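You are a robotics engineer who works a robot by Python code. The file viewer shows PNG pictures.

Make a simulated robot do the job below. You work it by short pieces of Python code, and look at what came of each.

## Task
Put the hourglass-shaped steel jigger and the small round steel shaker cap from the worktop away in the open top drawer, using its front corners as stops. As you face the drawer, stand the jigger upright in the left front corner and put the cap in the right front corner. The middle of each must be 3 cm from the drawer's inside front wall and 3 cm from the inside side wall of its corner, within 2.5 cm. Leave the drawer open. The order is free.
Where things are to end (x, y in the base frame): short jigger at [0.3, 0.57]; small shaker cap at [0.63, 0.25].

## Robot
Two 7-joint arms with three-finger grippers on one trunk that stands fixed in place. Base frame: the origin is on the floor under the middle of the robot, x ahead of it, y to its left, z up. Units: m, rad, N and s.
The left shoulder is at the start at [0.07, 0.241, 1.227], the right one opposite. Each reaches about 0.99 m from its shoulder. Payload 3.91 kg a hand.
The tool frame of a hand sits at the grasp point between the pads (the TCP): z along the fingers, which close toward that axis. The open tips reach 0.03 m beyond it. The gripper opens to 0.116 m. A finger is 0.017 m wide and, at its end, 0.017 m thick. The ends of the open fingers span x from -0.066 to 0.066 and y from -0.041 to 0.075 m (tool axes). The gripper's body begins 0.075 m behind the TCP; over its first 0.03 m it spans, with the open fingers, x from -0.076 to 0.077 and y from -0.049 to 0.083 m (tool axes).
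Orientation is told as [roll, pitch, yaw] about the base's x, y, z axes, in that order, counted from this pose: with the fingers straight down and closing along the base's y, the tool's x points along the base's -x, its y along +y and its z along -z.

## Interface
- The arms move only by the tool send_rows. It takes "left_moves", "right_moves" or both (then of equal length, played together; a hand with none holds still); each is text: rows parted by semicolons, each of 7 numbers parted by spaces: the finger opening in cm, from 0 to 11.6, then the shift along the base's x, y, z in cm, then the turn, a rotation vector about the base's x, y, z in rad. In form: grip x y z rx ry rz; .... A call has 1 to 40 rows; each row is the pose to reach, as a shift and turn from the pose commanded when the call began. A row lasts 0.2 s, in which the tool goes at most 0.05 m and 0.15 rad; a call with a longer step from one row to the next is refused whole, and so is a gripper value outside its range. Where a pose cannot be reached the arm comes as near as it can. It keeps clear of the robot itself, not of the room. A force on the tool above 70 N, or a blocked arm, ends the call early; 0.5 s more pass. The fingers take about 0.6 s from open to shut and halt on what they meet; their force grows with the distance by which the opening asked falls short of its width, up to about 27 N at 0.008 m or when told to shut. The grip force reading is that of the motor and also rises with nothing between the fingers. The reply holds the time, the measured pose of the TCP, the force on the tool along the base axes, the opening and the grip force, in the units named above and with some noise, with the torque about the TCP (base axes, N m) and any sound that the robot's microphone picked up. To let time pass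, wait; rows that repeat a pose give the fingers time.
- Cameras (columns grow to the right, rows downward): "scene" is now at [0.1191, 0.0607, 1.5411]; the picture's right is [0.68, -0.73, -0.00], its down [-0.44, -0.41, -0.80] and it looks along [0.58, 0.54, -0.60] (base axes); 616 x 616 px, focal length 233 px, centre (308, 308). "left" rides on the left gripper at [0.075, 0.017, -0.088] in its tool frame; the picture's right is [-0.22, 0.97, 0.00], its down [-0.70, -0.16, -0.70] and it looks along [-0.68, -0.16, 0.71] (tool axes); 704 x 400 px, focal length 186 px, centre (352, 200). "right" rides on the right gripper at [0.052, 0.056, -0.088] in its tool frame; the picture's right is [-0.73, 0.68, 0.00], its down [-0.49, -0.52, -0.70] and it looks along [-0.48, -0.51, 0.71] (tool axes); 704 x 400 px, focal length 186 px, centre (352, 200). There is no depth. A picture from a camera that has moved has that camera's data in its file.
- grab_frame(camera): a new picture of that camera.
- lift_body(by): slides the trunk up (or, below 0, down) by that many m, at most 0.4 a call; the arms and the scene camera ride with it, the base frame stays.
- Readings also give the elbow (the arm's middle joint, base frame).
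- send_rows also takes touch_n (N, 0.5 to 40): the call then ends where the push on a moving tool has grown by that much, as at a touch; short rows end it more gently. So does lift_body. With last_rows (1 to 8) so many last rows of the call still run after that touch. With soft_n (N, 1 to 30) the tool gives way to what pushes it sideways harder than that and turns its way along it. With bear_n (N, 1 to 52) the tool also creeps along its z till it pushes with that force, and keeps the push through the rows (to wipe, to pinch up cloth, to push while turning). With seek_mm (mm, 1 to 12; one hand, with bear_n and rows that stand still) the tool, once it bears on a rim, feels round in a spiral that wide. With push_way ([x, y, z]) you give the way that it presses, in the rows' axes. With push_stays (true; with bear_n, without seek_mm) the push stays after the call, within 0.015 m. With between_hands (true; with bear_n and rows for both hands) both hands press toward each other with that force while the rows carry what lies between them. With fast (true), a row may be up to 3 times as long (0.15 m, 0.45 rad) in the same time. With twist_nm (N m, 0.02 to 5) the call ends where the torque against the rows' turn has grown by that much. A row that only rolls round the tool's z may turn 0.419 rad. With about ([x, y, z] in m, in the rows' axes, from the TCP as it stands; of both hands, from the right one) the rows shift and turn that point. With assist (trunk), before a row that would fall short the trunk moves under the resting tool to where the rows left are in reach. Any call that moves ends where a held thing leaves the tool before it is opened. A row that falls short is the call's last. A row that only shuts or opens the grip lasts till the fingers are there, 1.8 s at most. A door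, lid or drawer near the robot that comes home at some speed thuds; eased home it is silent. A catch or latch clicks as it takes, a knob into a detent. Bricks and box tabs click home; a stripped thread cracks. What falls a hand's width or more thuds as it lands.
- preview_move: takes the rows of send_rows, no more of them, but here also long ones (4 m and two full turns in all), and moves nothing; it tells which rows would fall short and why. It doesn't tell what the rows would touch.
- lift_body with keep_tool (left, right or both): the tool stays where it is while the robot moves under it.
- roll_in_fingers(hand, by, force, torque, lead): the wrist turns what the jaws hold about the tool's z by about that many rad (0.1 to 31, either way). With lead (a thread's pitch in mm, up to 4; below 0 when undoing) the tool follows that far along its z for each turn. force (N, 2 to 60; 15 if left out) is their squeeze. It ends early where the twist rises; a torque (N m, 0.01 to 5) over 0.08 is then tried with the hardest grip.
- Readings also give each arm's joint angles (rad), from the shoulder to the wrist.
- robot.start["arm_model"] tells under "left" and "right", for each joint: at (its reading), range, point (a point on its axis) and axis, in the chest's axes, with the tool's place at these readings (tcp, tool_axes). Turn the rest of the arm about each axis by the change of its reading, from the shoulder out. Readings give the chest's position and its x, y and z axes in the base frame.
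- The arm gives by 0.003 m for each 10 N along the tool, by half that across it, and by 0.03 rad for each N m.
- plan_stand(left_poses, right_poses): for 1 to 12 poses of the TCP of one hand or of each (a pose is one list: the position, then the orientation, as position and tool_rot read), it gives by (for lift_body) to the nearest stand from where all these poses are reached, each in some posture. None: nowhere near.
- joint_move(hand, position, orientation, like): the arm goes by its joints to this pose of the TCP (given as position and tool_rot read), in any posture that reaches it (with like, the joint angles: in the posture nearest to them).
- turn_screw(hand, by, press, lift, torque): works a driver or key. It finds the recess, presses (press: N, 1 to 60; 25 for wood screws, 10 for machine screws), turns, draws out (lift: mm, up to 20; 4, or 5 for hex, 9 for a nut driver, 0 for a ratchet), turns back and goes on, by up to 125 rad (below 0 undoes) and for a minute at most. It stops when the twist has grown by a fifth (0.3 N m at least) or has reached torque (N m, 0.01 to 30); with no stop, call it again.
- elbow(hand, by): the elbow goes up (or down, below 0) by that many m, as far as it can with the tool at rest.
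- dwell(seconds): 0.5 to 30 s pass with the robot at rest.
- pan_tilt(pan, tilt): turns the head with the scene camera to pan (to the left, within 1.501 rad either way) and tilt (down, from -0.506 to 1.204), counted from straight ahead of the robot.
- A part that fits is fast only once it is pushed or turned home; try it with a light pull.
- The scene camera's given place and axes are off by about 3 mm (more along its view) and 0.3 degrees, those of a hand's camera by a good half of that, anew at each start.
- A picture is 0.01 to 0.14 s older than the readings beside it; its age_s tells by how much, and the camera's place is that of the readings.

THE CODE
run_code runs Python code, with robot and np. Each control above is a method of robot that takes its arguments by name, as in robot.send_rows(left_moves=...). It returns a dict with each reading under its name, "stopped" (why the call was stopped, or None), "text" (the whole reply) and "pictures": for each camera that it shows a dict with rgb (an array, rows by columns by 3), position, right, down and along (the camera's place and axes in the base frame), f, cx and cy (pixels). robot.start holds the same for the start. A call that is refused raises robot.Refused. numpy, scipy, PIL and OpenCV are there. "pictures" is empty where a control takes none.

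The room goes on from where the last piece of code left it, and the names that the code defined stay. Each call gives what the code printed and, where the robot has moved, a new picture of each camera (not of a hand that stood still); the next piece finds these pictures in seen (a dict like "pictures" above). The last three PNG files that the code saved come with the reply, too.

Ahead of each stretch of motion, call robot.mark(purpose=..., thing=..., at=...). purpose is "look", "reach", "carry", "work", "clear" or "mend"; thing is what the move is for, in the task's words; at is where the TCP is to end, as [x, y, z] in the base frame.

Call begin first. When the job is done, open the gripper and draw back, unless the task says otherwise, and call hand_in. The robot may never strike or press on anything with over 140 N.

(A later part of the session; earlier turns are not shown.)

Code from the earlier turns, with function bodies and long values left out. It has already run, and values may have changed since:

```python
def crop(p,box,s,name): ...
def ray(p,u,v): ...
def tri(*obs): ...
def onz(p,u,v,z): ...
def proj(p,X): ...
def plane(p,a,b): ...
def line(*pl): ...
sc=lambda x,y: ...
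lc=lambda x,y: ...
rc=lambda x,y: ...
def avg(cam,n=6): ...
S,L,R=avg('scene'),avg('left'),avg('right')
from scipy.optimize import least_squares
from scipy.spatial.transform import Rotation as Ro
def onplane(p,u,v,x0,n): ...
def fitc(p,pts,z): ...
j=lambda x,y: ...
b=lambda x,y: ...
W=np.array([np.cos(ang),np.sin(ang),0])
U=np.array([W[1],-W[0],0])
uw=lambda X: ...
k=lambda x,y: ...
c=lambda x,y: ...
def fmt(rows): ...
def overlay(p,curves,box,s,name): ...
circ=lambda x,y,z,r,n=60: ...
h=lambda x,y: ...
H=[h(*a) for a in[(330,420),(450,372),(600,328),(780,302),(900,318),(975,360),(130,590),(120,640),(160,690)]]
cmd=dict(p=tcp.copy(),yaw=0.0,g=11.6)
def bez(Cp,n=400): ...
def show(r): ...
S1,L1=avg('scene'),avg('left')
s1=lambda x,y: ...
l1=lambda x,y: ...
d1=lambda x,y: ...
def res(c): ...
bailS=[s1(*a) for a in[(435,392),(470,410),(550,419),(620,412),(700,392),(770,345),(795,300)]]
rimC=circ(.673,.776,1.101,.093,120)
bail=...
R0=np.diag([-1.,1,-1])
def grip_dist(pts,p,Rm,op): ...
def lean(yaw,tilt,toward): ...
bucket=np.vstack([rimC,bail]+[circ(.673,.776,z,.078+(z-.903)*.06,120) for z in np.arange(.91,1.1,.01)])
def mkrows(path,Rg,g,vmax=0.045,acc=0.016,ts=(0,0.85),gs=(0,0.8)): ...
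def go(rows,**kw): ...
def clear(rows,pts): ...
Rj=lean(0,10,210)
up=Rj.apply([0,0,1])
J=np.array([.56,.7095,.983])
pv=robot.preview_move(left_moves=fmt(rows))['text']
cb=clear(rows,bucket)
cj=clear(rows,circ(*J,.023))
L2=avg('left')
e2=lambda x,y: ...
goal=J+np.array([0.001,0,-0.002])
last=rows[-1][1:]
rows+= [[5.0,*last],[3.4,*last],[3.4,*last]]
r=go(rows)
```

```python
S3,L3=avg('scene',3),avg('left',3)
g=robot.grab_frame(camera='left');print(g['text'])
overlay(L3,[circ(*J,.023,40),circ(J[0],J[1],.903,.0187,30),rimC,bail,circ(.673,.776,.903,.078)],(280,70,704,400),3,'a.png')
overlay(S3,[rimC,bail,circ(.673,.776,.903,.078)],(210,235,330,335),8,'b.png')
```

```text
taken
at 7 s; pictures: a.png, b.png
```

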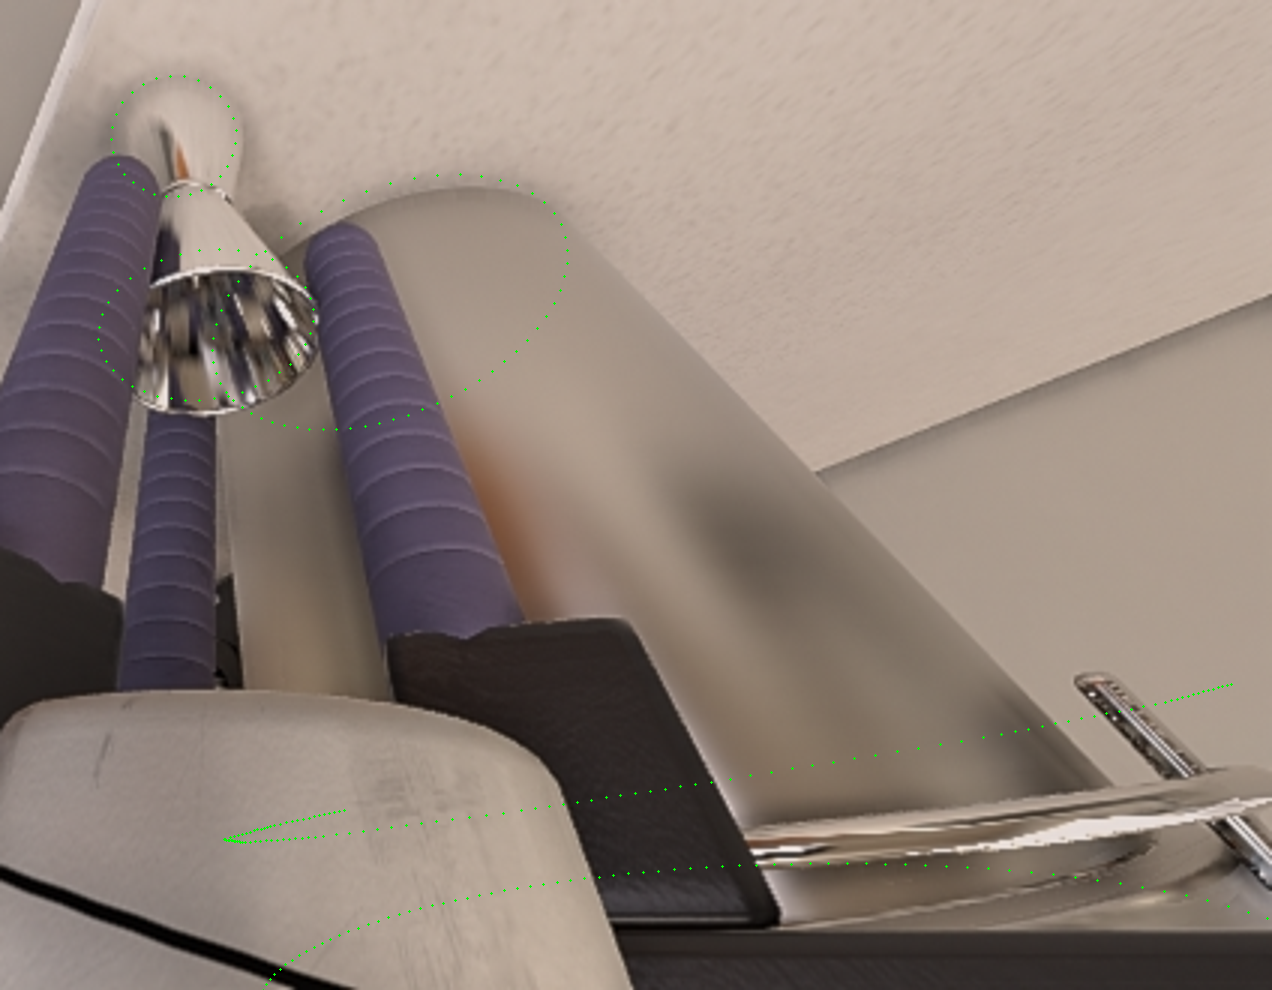

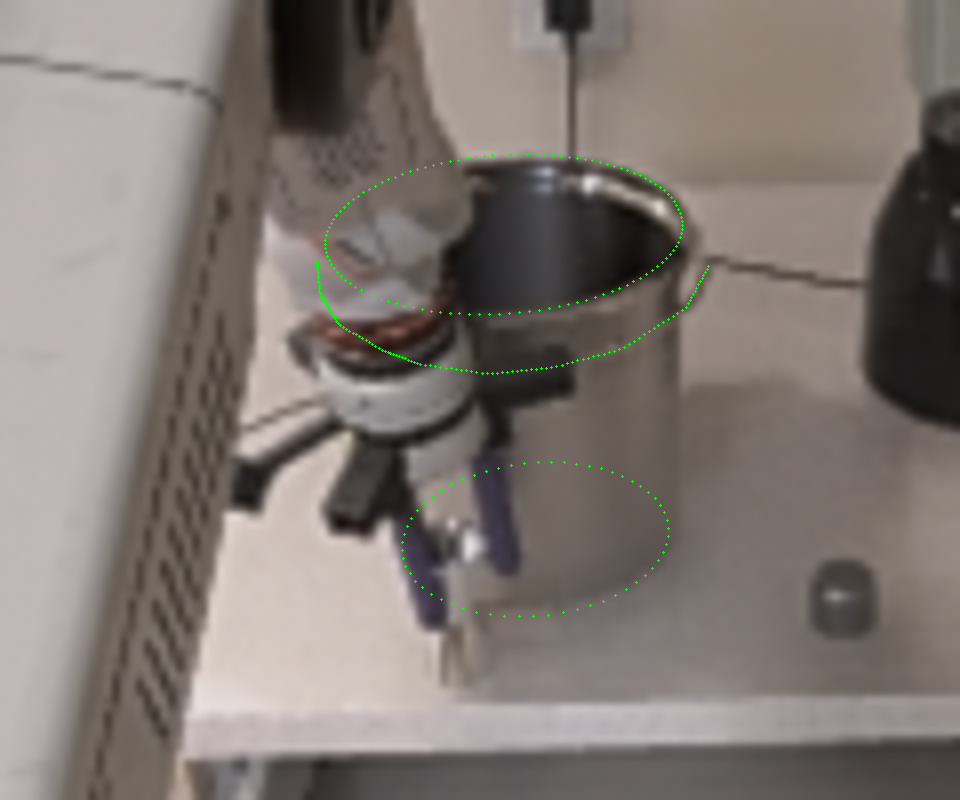

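```python
xy=lambda u,w,z:U*u+W*w+np.array([0,0,z])
Rp=Ro.from_rotvec([0,0,np.radians(-30)])*Rj
goal=xy(-0.175,0.632,0.875)
p0=cmd['p']
path=bez([p0,p0+[-0.018,-0.011,0.06],xy(-0.15,0.74,1.05),xy(-0.172,0.645,0.98),goal])
rows=mkrows(path,Rp,3.4,vmax=0.04,acc=0.011,ts=(0.2,0.8))
for q in rows:
    X=cmd['p']+np.array(q[1:4])/100;print(uw(X),X[2].round(3),end=' | ')
pv=robot.preview_move(left_moves=fmt(rows))['text'];print(len(rows),pv);print(clear(rows,bucket))
```

```text
[-0.1026  0.8959] 0.988 | [-0.1056  0.8852] 1.001 | [-0.1123  0.8622] 1.015 | [-0.1225  0.8273] 1.023 | [-0.1328  0.7914] 1.023 | [-0.1427  0.7561] 1.016 | [-0.1519  0.7226] 1.002 | [-0.16   0.692] 0.982 | [-0.1667  0.666 ] 0.956 | [-0.1716  0.6464] 0.925 | [-0.1739  0.6368] 0.899 | [-0.1748  0.633 ] 0.882 | [-0.175  0.632] 0.875 | 13 every row is in reach
[('body', 0.0213), ('body', 0.0317), ('rail', 0.0561), ('rail', 0.0877), ('rail', 0.116), ('rail', 0.1441), ('rail', 0.1719), ('rail', 0.1964), ('rail', 0.2186), ('rail', 0.2407), ('rail', 0.2551), ('rail', 0.2608), ('rail', 0.2623)]
at 7 s; pictures: scene
```

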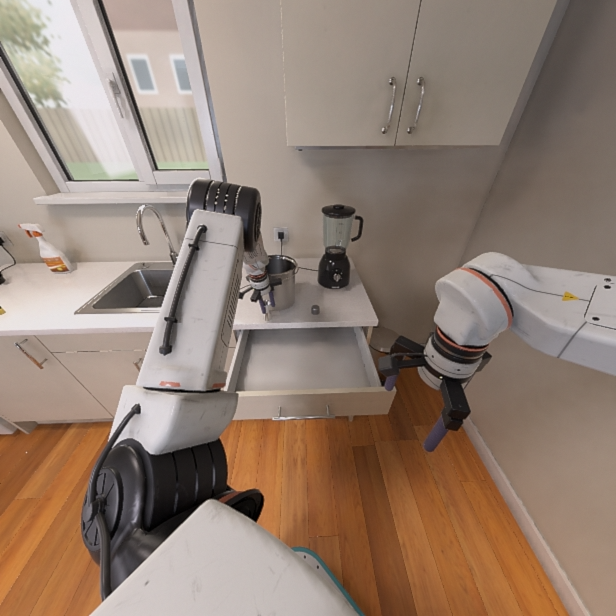

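```python
path=bez([p0,p0+[-0.007,-0.004,0.04],p0+[-0.018,-0.011,0.065],xy(-0.15,0.72,1.05),xy(-0.173,0.64,0.98),goal])
rows=mkrows(path,Rp,3.4,vmax=0.04,acc=0.011,ts=(0.2,0.8))
pv=robot.preview_move(left_moves=fmt(rows))['text'];print(len(rows),pv)
if 'every row' in pv:
    robot.mark(purpose='carry',thing='steel jigger',at=xy(-0.183,0.621,0.849).round(3).tolist())
    r=go(rows)
    L4=avg('left',3)
    def drawer(zf=0.765,zt=0.843,ul=-0.22,ur=0.295,wf=0.584):
        C=[]
        for z in(zf,zt):
            C+= [np.linspace(xy(ul,wf,z),xy(ur,wf,z),104),np.linspace(xy(ul,wf,z),xy(ul,wf+.28,z),57),np.linspace(xy(ur,wf,z),xy(ur,wf+.28,z),57)]
        return C
    X=np.array(r['left_position'])
    overlay(L4,drawer()+[circ(X[0],X[1],X[2]-.004,.023,40),circ(X[0],X[1],X[2]-.084,.0187,30)],(100,0,600,330),3,'a.png')
```

```text
13 every row is in reach
{'stopped': None, 'time': 10.3, 'left_position': [0.3206, 0.5722, 0.8737], 'left_tool_rot': [0.087, -0.149, -0.53], 'left_contact_force': [0.3, 0.5, -0.6], 'left_moment': [0.01, 0.01, -0.02], 'left_opening': 0.041, 'left_gripper_force': 21.3, 'left_joint angles': [2.808, 0.709, -0.873, 2.182, 0.105, -0.131, -1.623], 'left_elbow': [0.1792, 0.5001, 1.4708], 'right_position': [0.4293, 0.0679, 1.1554], 'chest position': [0.0041, 0.0025, 1.2268]}
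cmd [0.3212 0.5718 0.875 ] [ 0.088 -0.151 -0.53 ]
at 10 s; pictures: scene, left, a.png
```

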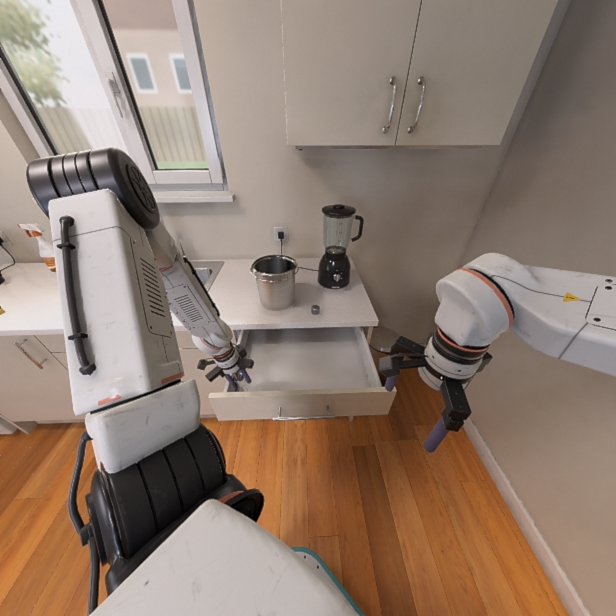

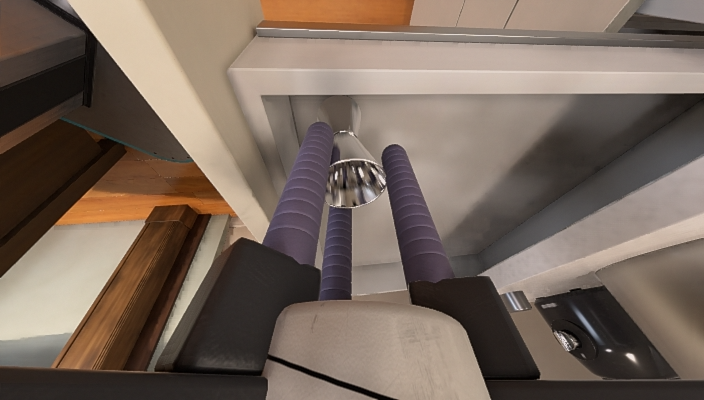

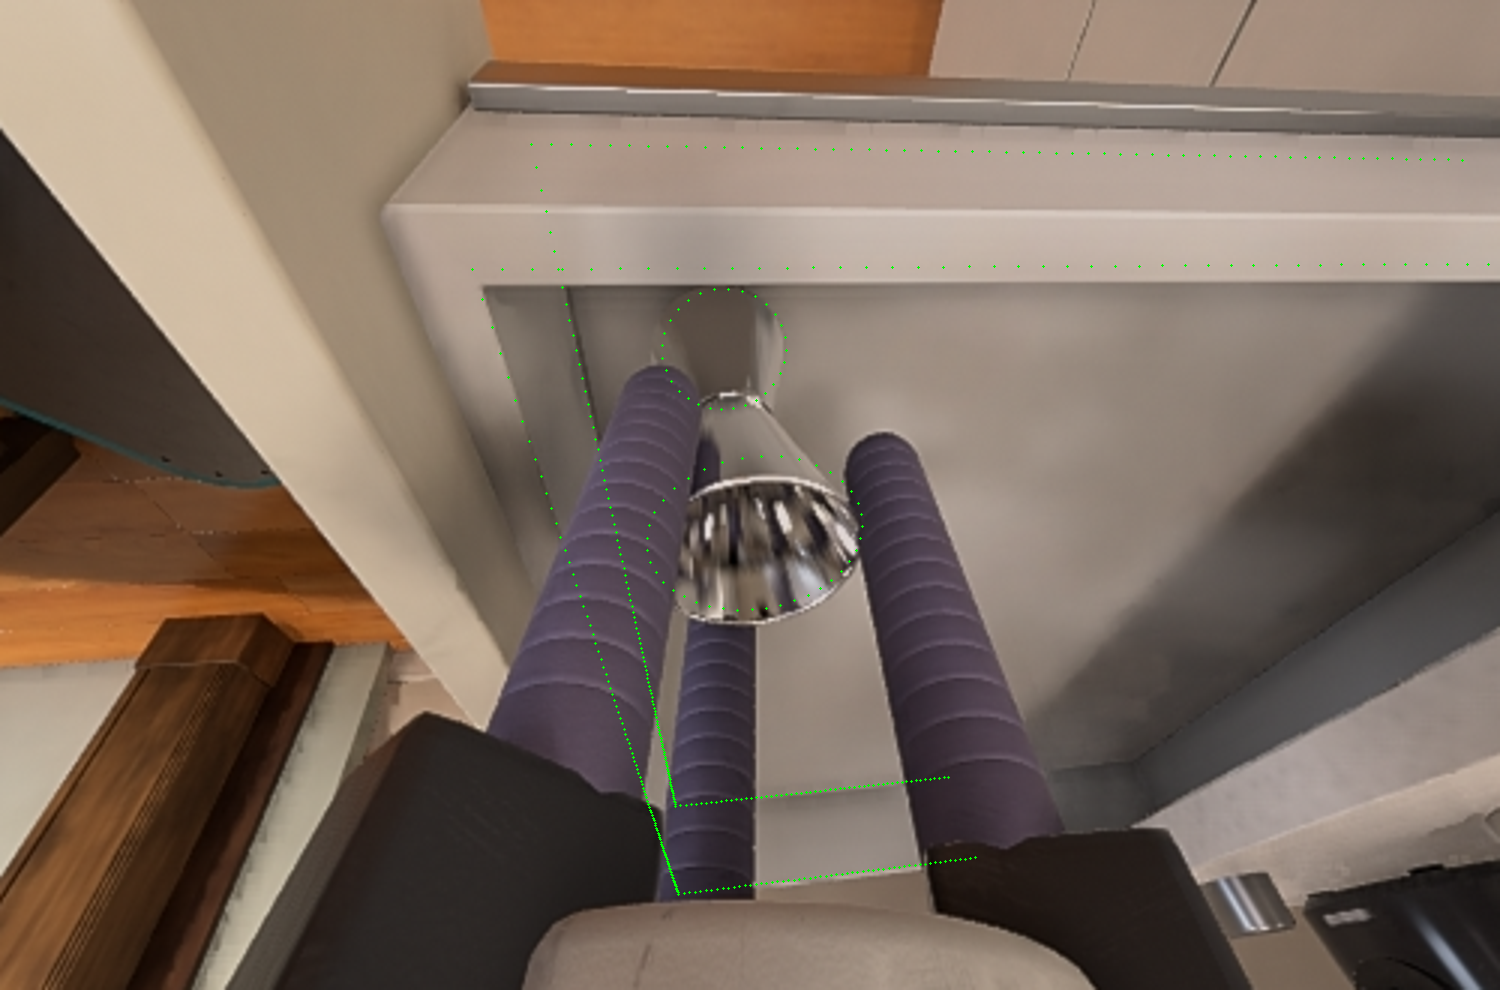

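```python
f4=lambda x,y:(100+x/3,y/3)
X=np.array(r['left_position'])
top=[f4(*a) for a in[(700,487),(730,479),(770,476),(810,483),(845,503),(860,540),(848,577),(815,606),(770,623),(730,625),(690,616)]]
bot=[f4(*a) for a in[(655,345),(665,312),(690,292),(722,286),(755,294),(778,320),(783,352)]]
for dz in(-.002,-.004,-.006):
    c_,e_=fitc(L4,top,X[2]+dz);print('top',dz,(c_[:2]-X[:2]).round(4),c_[2],e_)
    c_,e_=fitc(L4,bot,X[2]+dz-.08);print('bot',dz,(c_[:2]-X[:2]).round(4),c_[2],e_)
Xc,e_=tri((L4,*f4(482,286)),(L1,*d1(187,160)));print(Xc,uw(Xc),e_)
print(uw(onz(L4,*f4(1490,281),Xc[2])),uw(onz(L4,*f4(560,540),Xc[2])),uw(onz(L4,*f4(383,206),Xc[2])))
crop(L4,(305,85,400,215),8,'a.png')
```

```text
top -0.002 [ 0.0017 -0.0027] 0.0234 0.0002
bot -0.002 [-0.0022 -0.0001] 0.0192 0.0002
top -0.004 [ 0.0035 -0.004 ] 0.024 0.0002
bot -0.004 [-0.0014 -0.0008] 0.0194 0.0002
top -0.006 [ 0.0053 -0.0054] 0.0246 0.0002
bot -0.006 [-0.0005 -0.0015] 0.0196 0.0002
[0.2572 0.5697 0.8442] [-0.2189  0.5855] [0.0011, 0.0011]
[-0.2171  0.7918] [-0.1551  0.5839] [-0.2296  0.5741]
at 10 s; pictures: a.png
```

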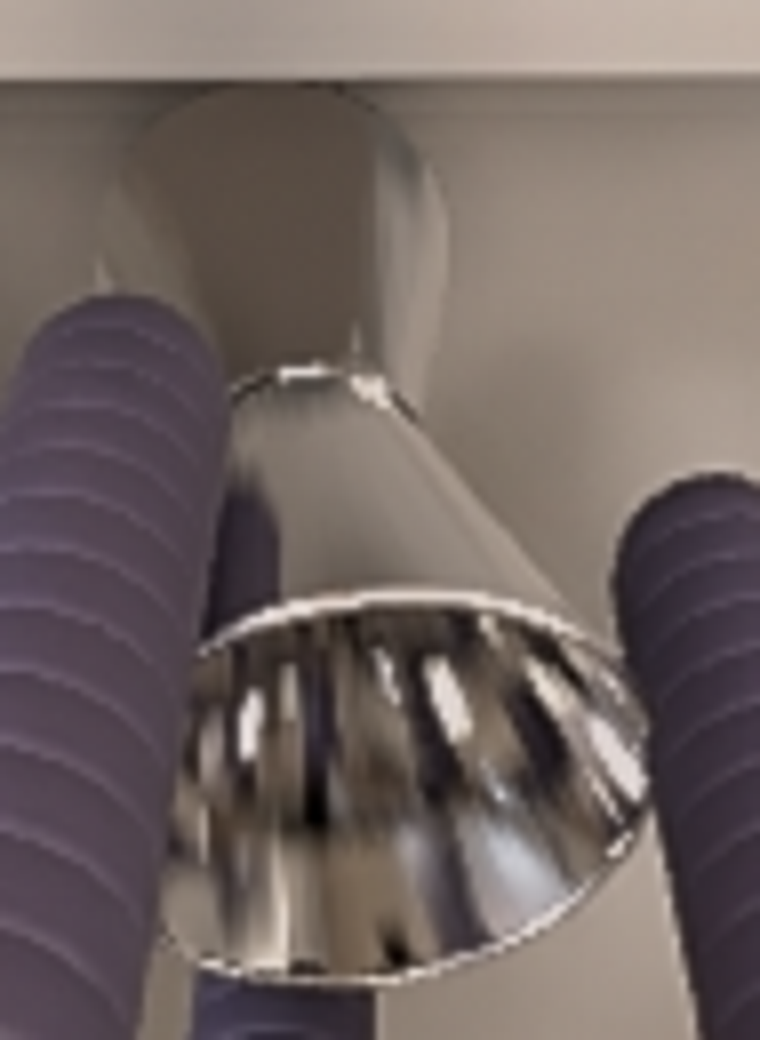

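```python
Rp2=lean(0,2,150)*Rp
g1=xy(-0.181,0.6225,0.856)
rv=(Rp2*cmd['R'].inv()).as_rotvec()
pts=[cmd['p']+(g1-cmd['p'])*np.array([.55,.55,.35]),cmd['p']+(g1-cmd['p'])*np.array([.9,.9,.72]),g1]+[g1-[0,0,0.002*i] for i in range(1,9)]
rows=[[3.4,*((p-cmd['p'])*100),*(rv*min(1,(i+1)/2))] for i,p in enumerate(pts)]
robot.mark(purpose='carry',thing='steel jigger',at=xy(-0.181,0.6225,0.848).round(3).tolist())
r=go(rows,touch_n=2.5)
```

```text
{'stopped': "stopped in row 10 (left hand): the force on the tool changed by as much as was asked; the commanded pose now lies on the row's line, as far along as the tool got", 'time': 13.0, 'left_position': [0.3089, 0.5683, 0.845], 'left_tool_rot': [0.091, -0.185, -0.53], 'left_contact_force': [0.3, 0.4, 0.4], 'left_moment': [0.01, 0.01, 0.0], 'left_opening': 0.041, 'left_gripper_force': 21.2, 'left_joint angles': [2.838, 0.82, -0.911, 2.176, 0.045, -0.051, -1.681], 'left_elbow': [0.1583, 0.5277, 1.4462], 'right_position': [0.4294, 0.068, 1.1553], 'chest position': [0.0038, 0.0024, 1.2268]}
cmd [0.3089 0.5683 0.845 ] [ 0.091 -0.185 -0.53 ]
at 13 s; pictures: scene, left
```

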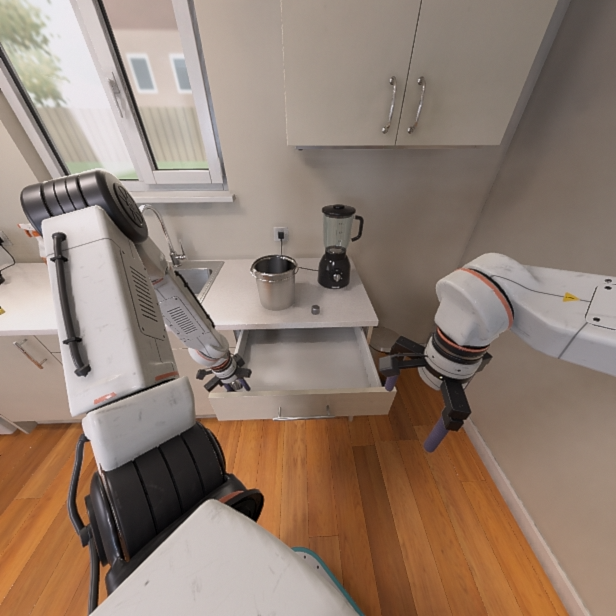

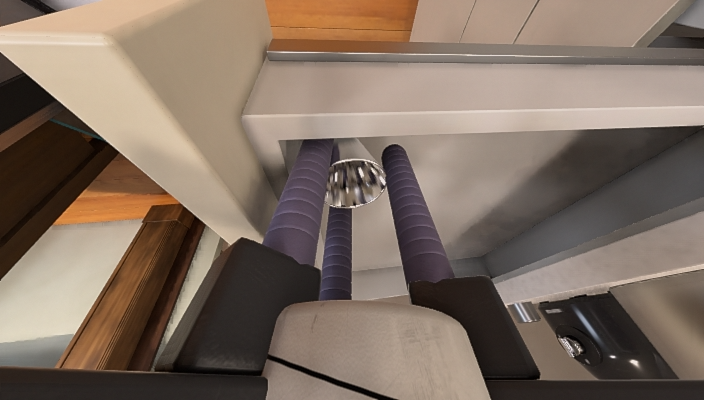

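```python
S5=avg('scene',4)
crop(S5,(290,290,340,330),20,'a.png')
print('cap',tri((L,*c(430,528)),(L1,*l1(481,882)),(L2,280+70/3,180+134/3)),tri((L,*c(365,325)),(L1,*l1(480,806)),(L2,280+70/3,180+101/3)))
bail2=np.array([onz(S1,*q,1.077) for q in bailS]);bail2=np.vstack([np.linspace(bail2[i],bail2[i+1],15) for i in range(len(bail2)-1)])
bucket2=np.vstack([bucket,bail2])
for yw in(10,0,-5,-10,-15,-20,-30,-45):
    print(yw,[ {k_:v for k_,v in grip_dist(bucket2,np.array([.73,.591,z]),lean(yw,0,0).as_matrix(),.065).items() if k_ in('rail','cam')} for z in(.985,.96,.94)])
```

```text
cap (array([0.727 , 0.5906, 0.9347]), [0.0016, 0.0011, 0.0024]) (array([0.7257, 0.5906, 0.9092]), [0.0015, 0.0022, 0.0027])
10 [{'rail': 0.0052, 'cam': 0.06}, {'rail': 0.0122, 'cam': 0.06}, {'rail': 0.0225, 'cam': 0.0612}]
0 [{'rail': 0.0083, 'cam': 0.0453}, {'rail': 0.0123, 'cam': 0.0453}, {'rail': 0.0245, 'cam': 0.0469}]
-5 [{'rail': 0.0114, 'cam': 0.0373}, {'rail': 0.0147, 'cam': 0.0373}, {'rail': 0.0272, 'cam': 0.0392}]
-10 [{'rail': 0.0151, 'cam': 0.0285}, {'rail': 0.0184, 'cam': 0.0285}, {'rail': 0.03, 'cam': 0.0309}]
-15 [{'rail': 0.0194, 'cam': 0.0195}, {'rail': 0.0223, 'cam': 0.0195}, {'rail': 0.0327, 'cam': 0.0229}]
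-20 [{'rail': 0.0242, 'cam': 0.0107}, {'rail': 0.0265, 'cam': 0.0107}, {'rail': 0.0361, 'cam': 0.0161}]
-30 [{'rail': 0.035, 'cam': 0.0}, {'rail': 0.0367, 'cam': 0.0}, {'rail': 0.0449, 'cam': 0.008}]
-45 [{'rail': 0.0465, 'cam': 0.0}, {'rail': 0.0478, 'cam': 0.0}, {'rail': 0.0559, 'cam': 0.0018}]
at 13 s; pictures: a.png
```

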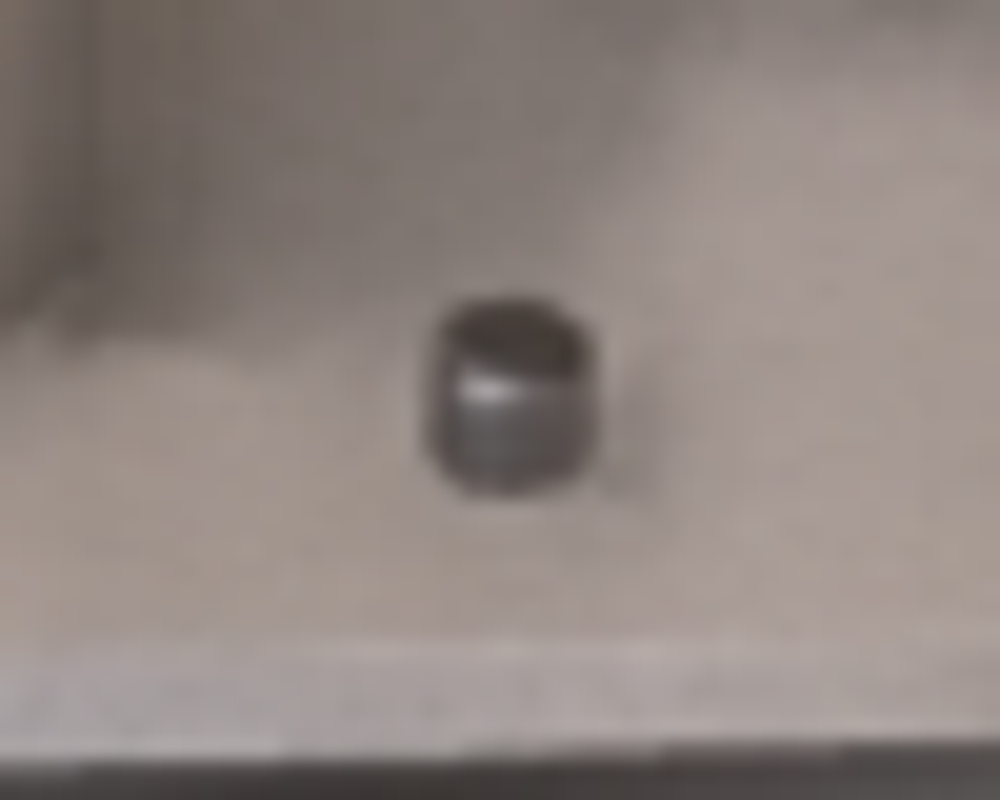

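```python
obs=[(L2,[(280+x/3,180+y/3) for x,y in[(218,350),(240,318),(290,285),(350,260),(420,238),(470,226),(620,190),(700,180),(800,171),(900,172)]]),
     (L1,[(350+x/3,120+y/3) for x,y in[(50,530),(80,500),(130,472),(200,447),(300,423),(480,404),(560,402)]]),
     (L3,[(280+x/3,70+y/3) for x,y in[(750,846),(900,838),(1100,812)]]),(S1,bailS[:6]),(L,H[:5]+H[6:8])]
def bl(c,n=1500,a0=100,a1=350):
    t=np.radians(np.linspace(a0,a1,n));rr=c[3]+c[6]*np.cos(2*t)+c[7]*np.sin(2*t);x=rr*np.cos(t);y=rr*np.sin(t)
    return np.c_[c[0]+x,c[1]+y,c[2]+c[4]*x+c[5]*y]
def res(c):
    B=bl(c);o=[]
    for p,pts in obs:
        for q in pts:
            oo,d=ray(p,*q);o.append(np.linalg.norm(np.cross(B-oo,d),axis=1).min()*(0.5 if p is S1 else 1))
    return np.r_[o,0.1*c[6],0.1*c[7],0.1*(c[0]-.673),0.1*(c[1]-.776)]
f=least_squares(res,[.673,.776,1.078,.105,0,0,0,0],x_scale=[.01,.01,.01,.01,.1,.1,.01,.01],diff_step=None);print(f.x.round(4),np.sqrt(np.mean(f.fun**2)))
bail3=bl(f.x,200,120,330);print(bail3[::20].round(3))
print('at jigger grasp',grip_dist(bail3,np.array([0.5602,0.7102,0.9872]),Ro.from_euler('xyz',[0.1,-0.169,-0.005]).as_matrix(),.041))
bucket3=np.vstack([bucket,bail3])
for yw in(77,60,0,-10,-15,-20):
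    print(yw,[ {k_:v for k_,v in grip_dist(bucket3,np.array([.729,.591,z]),lean(yw,0,0).as_matrix(),.065).items() if k_ in('rail','cam','body','wrist')} for z in(.985,.94)])
```

```text
[6.7650e-01 7.8000e-01 1.0792e+00 1.0510e-01 2.4600e-02 3.7800e-02
 2.0000e-04 2.3000e-03] 0.0006902132492575974
[[0.625 0.869 1.081]
 [0.596 0.845 1.08 ]
 [0.578 0.812 1.078]
 [0.571 0.774 1.076]
 [0.579 0.736 1.075]
 [0.601 0.703 1.075]
 [0.634 0.682 1.075]
 [0.672 0.675 1.075]
 [0.71  0.682 1.076]
 [0.743 0.701 1.078]]
at jigger grasp {'hub': 0.0181, 'body': 0.0208, 'wrist': 0.0894, 'rail': 0.0169, 'slider': 0.0176, 'finger': 0.0259, 'cam': 0.0601}
77 [{'body': 0.0551, 'wrist': 0.0705, 'rail': 0.054, 'cam': 0.1067}, {'body': 0.0544, 'wrist': 0.0462, 'rail': 0.059, 'cam': 0.1073}]
60 [{'body': 0.0551, 'wrist': 0.0705, 'rail': 0.0329, 'cam': 0.0975}, {'body': 0.0544, 'wrist': 0.0462, 'rail': 0.0439, 'cam': 0.0981}]
0 [{'body': 0.0551, 'wrist': 0.0705, 'rail': 0.0096, 'cam': 0.0518}, {'body': 0.0544, 'wrist': 0.0462, 'rail': 0.0241, 'cam': 0.0527}]
-10 [{'body': 0.0551, 'wrist': 0.0705, 'rail': 0.0155, 'cam': 0.0339}, {'body': 0.0544, 'wrist': 0.0462, 'rail': 0.0297, 'cam': 0.0352}]
-15 [{'body': 0.0551, 'wrist': 0.0705, 'rail': 0.0199, 'cam': 0.0251}, {'body': 0.0544, 'wrist': 0.0462, 'rail': 0.0323, 'cam': 0.0269}]
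-20 [{'body': 0.0551, 'wrist': 0.0705, 'rail': 0.0249, 'cam': 0.0169}, {'body': 0.0544, 'wrist': 0.0462, 'rail': 0.0358, 'cam': 0.0195}]
at 13 s; pictures: none, as the robot has not moved
```

```python
from scipy.spatial import ConvexHull
def hullpts(cam):
    Pp=[circ(0,0,-.075,.027,16),circ(0,0,-.09,.038,16),circ(0,0,-.17,.038,16)]
    for a,r1,hw,h0,h1 in [(np.radians(a),.084,.011,.088,.106) for a in(90,210,330)]+([(np.arctan2(.017,.075),.105,.015,.075,.125)] if cam else []):
        e=np.array([np.cos(a),np.sin(a),0]);n=np.array([-e[1],e[0],0])
        Pp.append([e*r1+n*s*hw-[0,0,hh] for s in(-1,1) for hh in(h0,h1)])
    return ConvexHull(np.vstack(Pp)).equations
HE=[hullpts(0),hullpts(1)]
def hd(pts,p,Rm):
    Q=(pts-p)@(Rm@R0);return [round(float((Q@E[:,:3].T+E[:,3]).max(1).min()),3) for E in HE]
print('jigger grasp',hd(bail3,np.array([0.5602,0.7102,0.9872]),Ro.from_euler('xyz',[0.1,-0.169,-0.005]).as_matrix()))
for yw in(-5,-10,-15,-20):print(yw,[hd(bucket3,np.array(p),lean(yw,0,0).as_matrix()) for p in([.729,.591,.985],[.712,.567,.975],[.724,.585,.955],[.729,.591,.942])])
upj=cmd['R'].apply([0,0,1]);p0=cmd['p']+[0.001,-0.0005,0]
Rc=lean(-13,0,0);goal=np.array([.712,.567,.975])
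p1=p0+upj*0.04
path=np.vstack([np.linspace(p0,p1,40)[:-1],bez([p1,p1+upj*0.07,[0.40,0.53,1.0],[0.62,0.49,0.99],goal])])
rows=[[4.7,0.05,-0.025,0,0,0,0],[5.4,0.1,-0.05,0,0,0,0]]
g0=cmd['g'];cmd['g']=5.4
rows+=mkrows(path,Rc,7.5,vmax=0.045,acc=0.012,ts=(0.14,0.8),gs=(0.2,0.7));cmd['g']=g0
for q in rows:
    X=cmd['p']+np.array(q[1:4])/100;Rm=(Ro.from_rotvec(q[4:])*cmd['R']).as_matrix();print(round(q[0],1),uw(X),X[2].round(3),hd(bucket3,X,Rm),grip_dist(circ(.3097,.5665,.844,.023),X,Rm,q[0]/100)['finger'])
print(robot.preview_move(left_moves=fmt(rows))['text'])
```

```text
jigger grasp [0.004, 0.004]
-5 [[0.011, 0.012], [0.025, 0.028], [0.019, 0.019], [0.023, 0.023]]
-10 [[0.014, 0.013], [0.027, 0.031], [0.022, 0.019], [0.025, 0.023]]
-15 [[0.018, 0.012], [0.03, 0.032], [0.025, 0.018], [0.028, 0.02]]
-20 [[0.024, 0.01], [0.034, 0.032], [0.03, 0.016], [0.032, 0.017]]
4.7 [-0.1807  0.6211] 0.845 [0.242, 0.242] 0.0
5.4 [-0.1802  0.6213] 0.845 [0.241, 0.241] 0.0028
5.4 [-0.1815  0.6202] 0.853 [0.241, 0.241] 0.0028
5.4 [-0.1845  0.6175] 0.872 [0.241, 0.241] 0.0032
5.4 [-0.1859  0.6151] 0.903 [0.238, 0.238] 0.0249
5.4 [-0.1635  0.6258] 0.937 [0.22, 0.22] 0.0555
5.8 [-0.1302  0.6451] 0.957 [0.191, 0.191] 0.0763
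6.1 [-0.0952  0.6677] 0.97 [0.162, 0.162] 0.0959
6.5 [-0.0603  0.6925] 0.978 [0.136, 0.136] 0.1231
6.8 [-0.0262  0.7191] 0.982 [0.114, 0.114] 0.1548
7.2 [0.0065 0.7478] 0.985 [0.097, 0.097] 0.189
7.5 [0.0373 0.7786] 0.985 [0.082, 0.082] 0.2245
7.5 [0.0651 0.8121] 0.984 [0.066, 0.066] 0.2616
7.5 [0.088  0.8483] 0.981 [0.048, 0.05] 0.2971
7.5 [0.1001 0.877 ] 0.978 [0.036, 0.041] 0.3218
7.5 [0.1047 0.896 ] 0.976 [0.031, 0.035] 0.3363
7.5 [0.1057 0.904 ] 0.975 [0.028, 0.032] 0.3418
every row is in reach
at 13 s; pictures: scene
```

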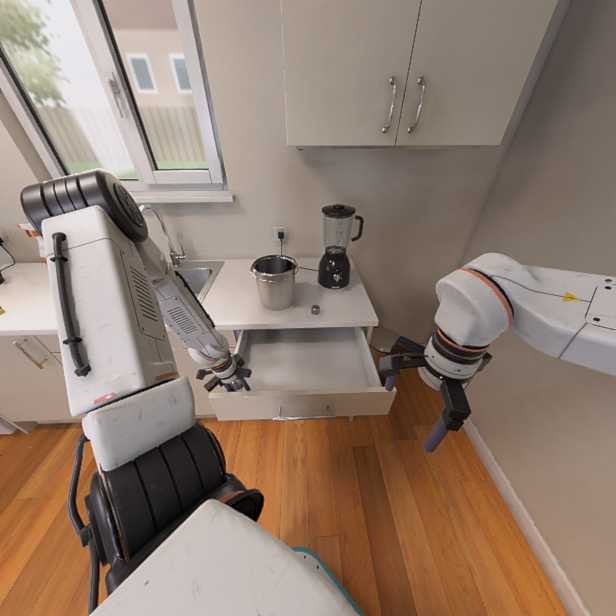

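```python
robot.mark(purpose='clear',thing='steel jigger',at=cmd['p'].round(3).tolist())
r=go([[5.4,0,0,0,0,0,0]])
print(r['left_opening'])
if r['stopped'] is None and r['left_opening']>0.051:
    Lr=robot.grab_frame(camera='left')['pictures']['left'];crop(Lr,(240,90,460,240),5,'a.png')
    robot.mark(purpose='reach',thing='steel shaker cap',at=[0.729,0.591,0.942])
    r=go(rows[2:])
```

```text
{'stopped': None, 'time': 14.3, 'left_position': [0.3094, 0.5684, 0.8448], 'left_tool_rot': [0.087, -0.184, -0.528], 'left_contact_force': [2.2, -1.8, 0.0], 'left_mean force': [0.95, -0.36, 0.75], 'left_moment': [-0.02, 0.02, 0.09], 'left_opening': 0.0532, 'left_gripper_force': 0.2, 'left_joint angles': [2.834, 0.82, -0.908, 2.173, 0.047, -0.054, -1.679], 'left_elbow': [0.1617, 0.5288, 1.4467], 'right_position': [0.4294, 0.0678, 1.1554], 'chest position': [0.0041, 0.0022, 1.2268]}
left_mean force: [0.95, -0.36, 0.75]
right_mean force: [0.13, 0.1, 0.06]
cmd [0.3089 0.5683 0.845 ] [ 0.091 -0.185 -0.53 ]
0.0532
{'stopped': None, 'time': 17.8, 'left_position': [0.7106, 0.5672, 0.976], 'left_tool_rot': [-0.009, 0.002, -0.224], 'left_contact_force': [0.0, 0.2, 0.0], 'left_moment': [-0.02, -0.01, -0.01], 'left_opening': 0.0749, 'left_gripper_force': 0.0, 'left_joint angles': [2.009, 0.342, -0.386, 0.88, 0.614, -1.326, -0.426], 'left_elbow': [0.3936, 0.3758, 1.3456], 'right_position': [0.4293, 0.0677, 1.1555], 'chest position': [0.0065, 0.0018, 1.2258]}
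cmd [0.712 0.567 0.975] [ 0.     0.    -0.227]
at 18 s; pictures: scene, left, a.png
```

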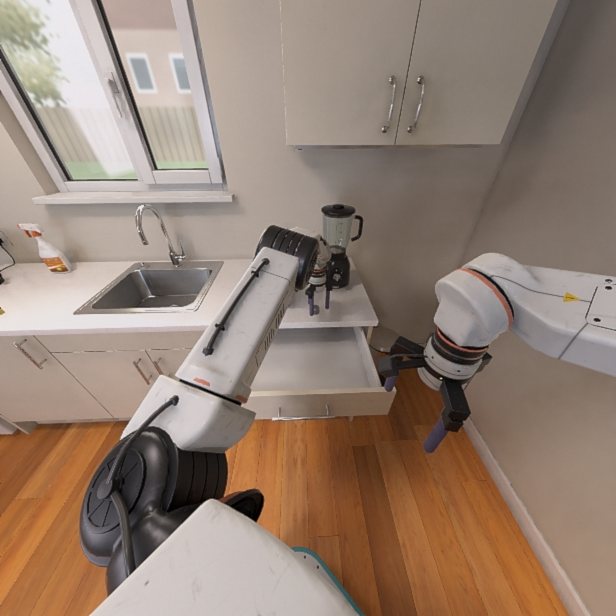

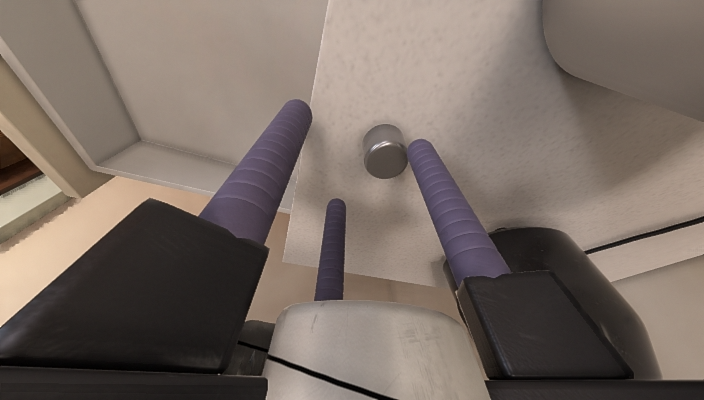

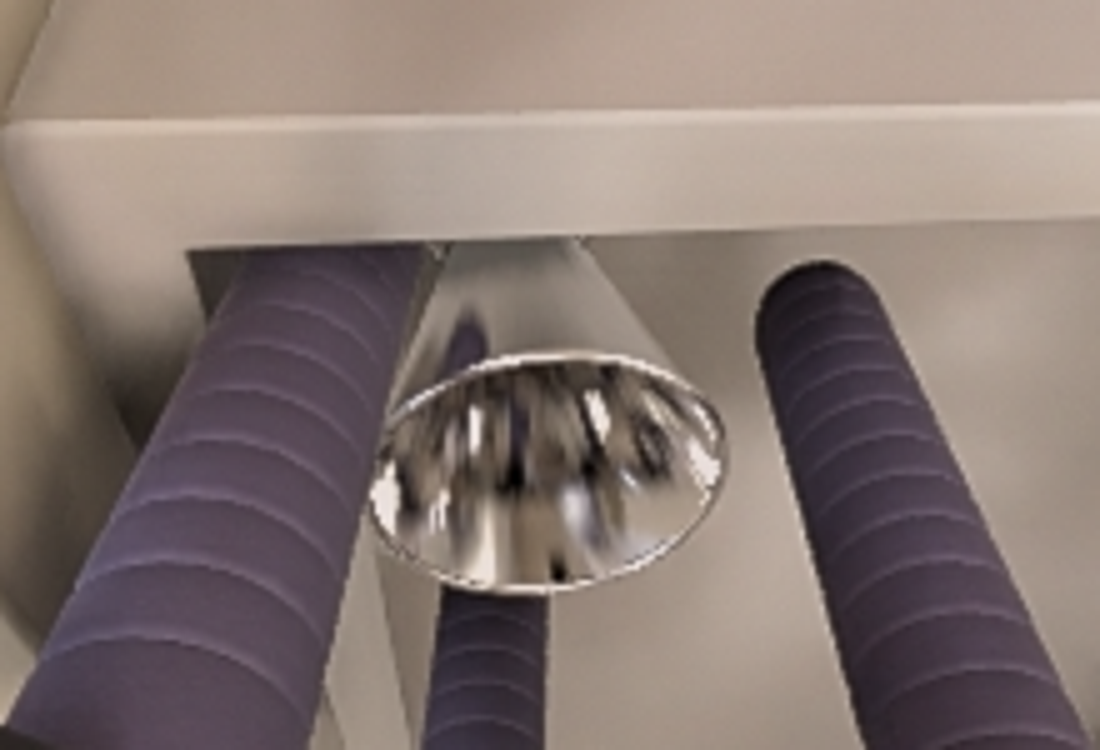

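```python
L6=avg('left',4)
overlay(L6,[circ(.729,.591,.903,.0183,40),circ(.729,.591,.932,.0175,40)],(350,110,425,190),12,'a.png')
overlay(L6,drawer(),(40,100,300,230),5,'b.png')
```

```text
at 18 s; pictures: a.png, b.png
```

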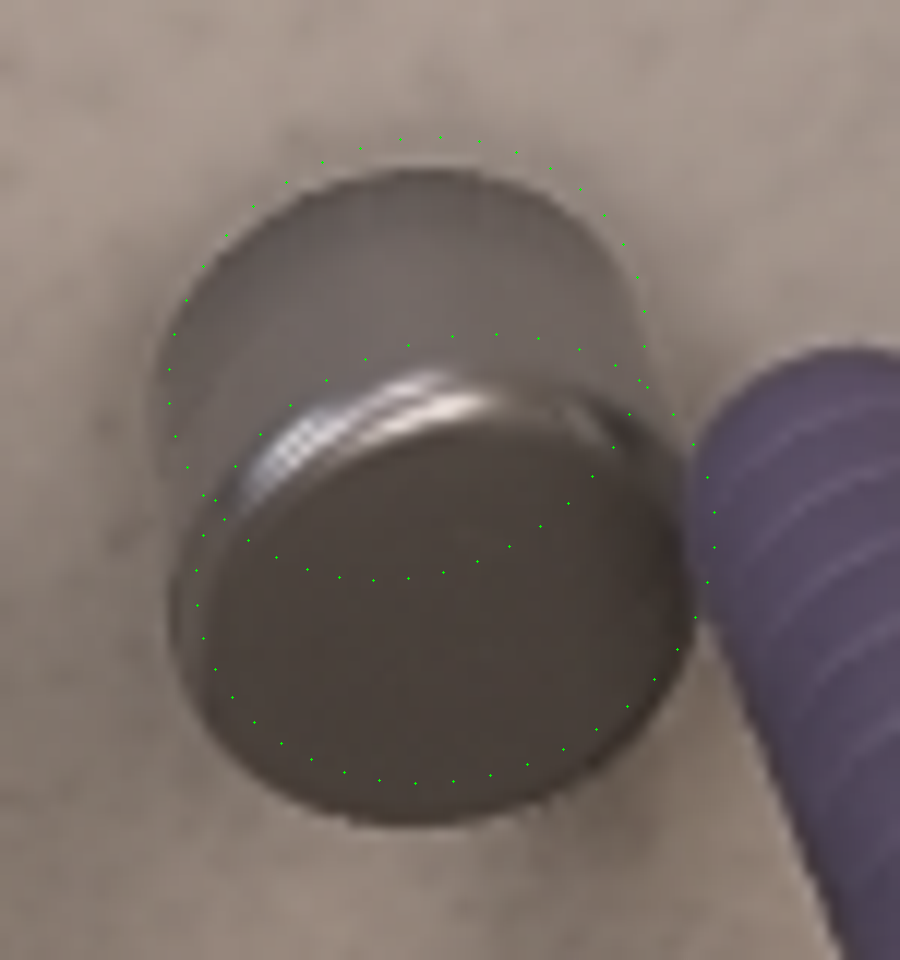

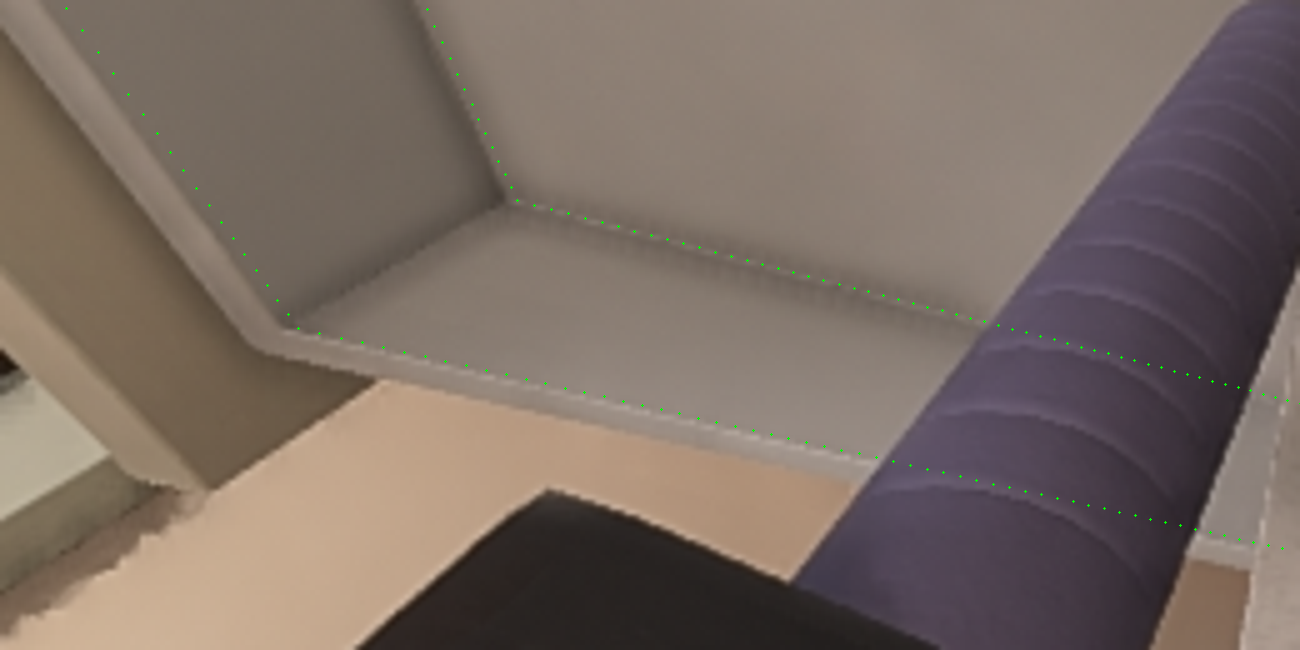

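```python
f6=lambda x,y:(350+x/12,110+y/12)
bot=[f6(*a) for a in[(158,390),(175,315),(230,243),(320,188),(425,167),(520,183),(595,230),(635,295)]]
top=[f6(*a) for a in[(170,600),(185,685),(240,765),(320,812),(420,828),(530,806),(620,748),(680,668),(697,600)]]
for z in(.9,.903,.906):print(z,fitc(L6,bot,z))
for z in(.928,.931,.934):print(z,fitc(L6,top,z))
print(tri((L6,*f6(433,603)),(L1,*l1(481,882)),(L,*c(430,528))),tri((L6,*f6(398,385)),(L1,*l1(480,806)),(L,*c(365,325))))
```

```text
0.9 (array([0.7332, 0.5893, 0.0196]), 0.0002)
0.903 (array([0.7315, 0.5896, 0.0192]), 0.0002)
0.906 (array([0.73  , 0.5898, 0.0189]), 0.0001)
0.928 (array([0.7345, 0.5885, 0.0187]), 0.0003)
0.931 (array([0.7325, 0.5887, 0.0183]), 0.0002)
0.934 (array([0.7305, 0.589 , 0.0179]), 0.0002)
(array([0.7285, 0.5906, 0.9346]), [0.0013, 0.0007, 0.0011]) (array([0.7271, 0.5913, 0.9076]), [0.0007, 0.0011, 0.0011])
at 18 s; pictures: none, as the robot has not moved
```

```python
goal=np.array([.7315,.5895,.9415])
rows=mkrows(bez([cmd['p'],[.729,.587,.966],goal]),Rc,5.6,vmax=0.015,acc=0.011,gs=(0.45,1))
last=rows[-1][1:];rows+=[[2.6,*last]]
for q in rows:
    X=cmd['p']+np.array(q[1:4])/100;Rm=(Ro.from_rotvec(q[4:])*cmd['R']).as_matrix();print(round(q[0],1),X.round(3),hd(bucket3,X,Rm),grip_dist(circ(.7305,.5895,.932,.019),X,Rm,q[0]/100)['finger'])
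pv=robot.preview_move(left_moves=fmt(rows))['text'];print(pv)
if 'every row' in pv:
    robot.mark(purpose='reach',thing='steel shaker cap',at=goal.tolist())
    r=go(rows)
```

```text
7.5 [0.716 0.571 0.973] [0.026, 0.028] 0.0108
7.5 [0.722 0.579 0.967] [0.024, 0.023] 0.0079
6.9 [0.727 0.585 0.958] [0.024, 0.018] 0.01
6.0 [0.731 0.589 0.947] [0.027, 0.02] 0.0099
5.6 [0.732 0.59  0.942] [0.029, 0.023] 0.0075
2.6 [0.732 0.59  0.942] [0.029, 0.023] 0.0
every row is in reach
{'stopped': None, 'time': 20.5, 'left_position': [0.7316, 0.5903, 0.9404], 'left_tool_rot': [-0.002, 0.0, -0.224], 'left_contact_force': [-0.7, -0.7, -0.5], 'left_moment': [-0.01, 0.05, 0.01], 'left_opening': 0.0372, 'left_gripper_force': 26.8, 'left_joint angles': [1.817, 0.407, -0.328, 0.602, 0.649, -1.428, -0.374], 'left_elbow': [0.4038, 0.3974, 1.2783], 'right_position': [0.4294, 0.0679, 1.1554], 'chest position': [0.0066, 0.002, 1.2258]}
cmd [0.7315 0.5895 0.9415] [ 0.     0.    -0.227]
at 21 s; pictures: scene, left
```

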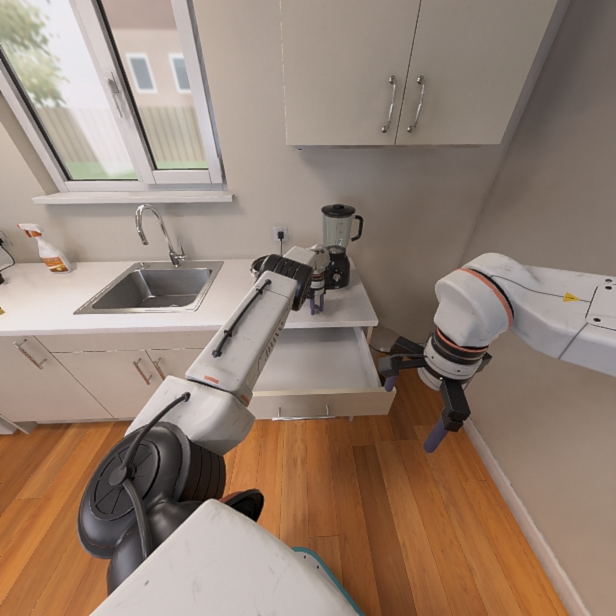

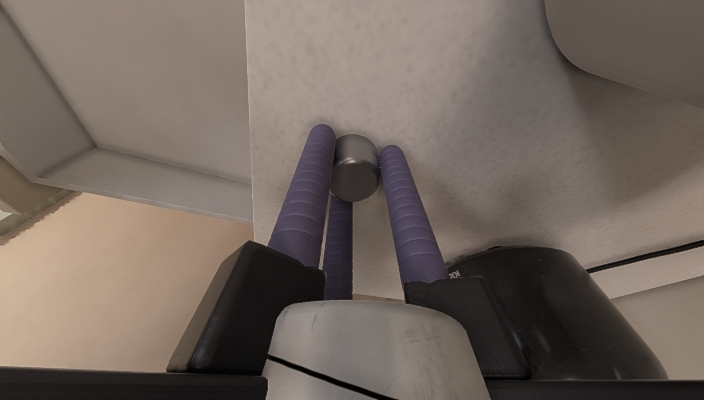

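```python
Rq=lean(-60,0,0);p0=cmd['p'];goal=xy(0.251,0.632,0.832)
path=bez([p0,p0+[-0.004,-0.008,0.035],xy(0.14,0.82,1.0),xy(0.23,0.68,0.98),xy(0.25,0.636,0.94),goal])
rows=mkrows(path,Rq,2.6,vmax=0.042,acc=0.011,ts=(0.2,0.75))
for q in rows:
    X=cmd['p']+np.array(q[1:4])/100;Rm=(Ro.from_rotvec(q[4:])*cmd['R']).as_matrix();print(uw(X),X[2].round(3),hd(bucket3,X,Rm))
pv=robot.preview_move(left_moves=fmt(rows))['text'];print(pv)
if 'every row' in pv:
    robot.mark(purpose='carry',thing='steel shaker cap',at=xy(0.261,0.621,0.8).round(3).tolist())
    r=go(rows)
    L7=avg('left',3);overlay(L7,drawer(),(100,0,600,330),3,'a.png')
```

```text
[0.1047 0.9307] 0.948 [0.028, 0.022]
[0.1094 0.9177] 0.959 [0.03, 0.028]
[0.1193 0.8931] 0.969 [0.043, 0.049]
[0.1347 0.858 ] 0.976 [0.071, 0.081]
[0.152  0.8217] 0.979 [0.104, 0.12]
[0.17   0.7857] 0.977 [0.144, 0.157]
[0.1883 0.7504] 0.971 [0.194, 0.191]
[0.2067 0.716 ] 0.961 [0.245, 0.217]
[0.2241 0.6839] 0.944 [0.291, 0.233]
[0.2387 0.6569] 0.919 [0.329, 0.252]
[0.2474 0.64  ] 0.885 [0.354, 0.269]
[0.2502 0.634 ] 0.857 [0.366, 0.274]
[0.2509 0.6324] 0.839 [0.37, 0.276]
[0.251 0.632] 0.832 [0.371, 0.281]
every row is in reach
{'stopped': None, 'time': 24.5, 'left_position': [0.6234, 0.2731, 0.8319], 'left_tool_rot': [-0.003, -0.006, -1.047], 'left_contact_force': [0.0, 0.1, 0.2], 'left_moment': [-0.01, -0.02, 0.03], 'left_opening': 0.0372, 'left_gripper_force': 26.8, 'left_joint angles': [2.098, -0.033, -0.108, 1.607, 0.389, -0.581, -1.136], 'left_elbow': [0.4057, 0.2289, 1.3912], 'right_position': [0.4294, 0.0674, 1.1554], 'chest position': [0.0058, 0.0003, 1.2259]}
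cmd [0.6234 0.2716 0.832 ] [ 0.     0.    -1.047]
at 24 s; pictures: scene, left, a.png
```

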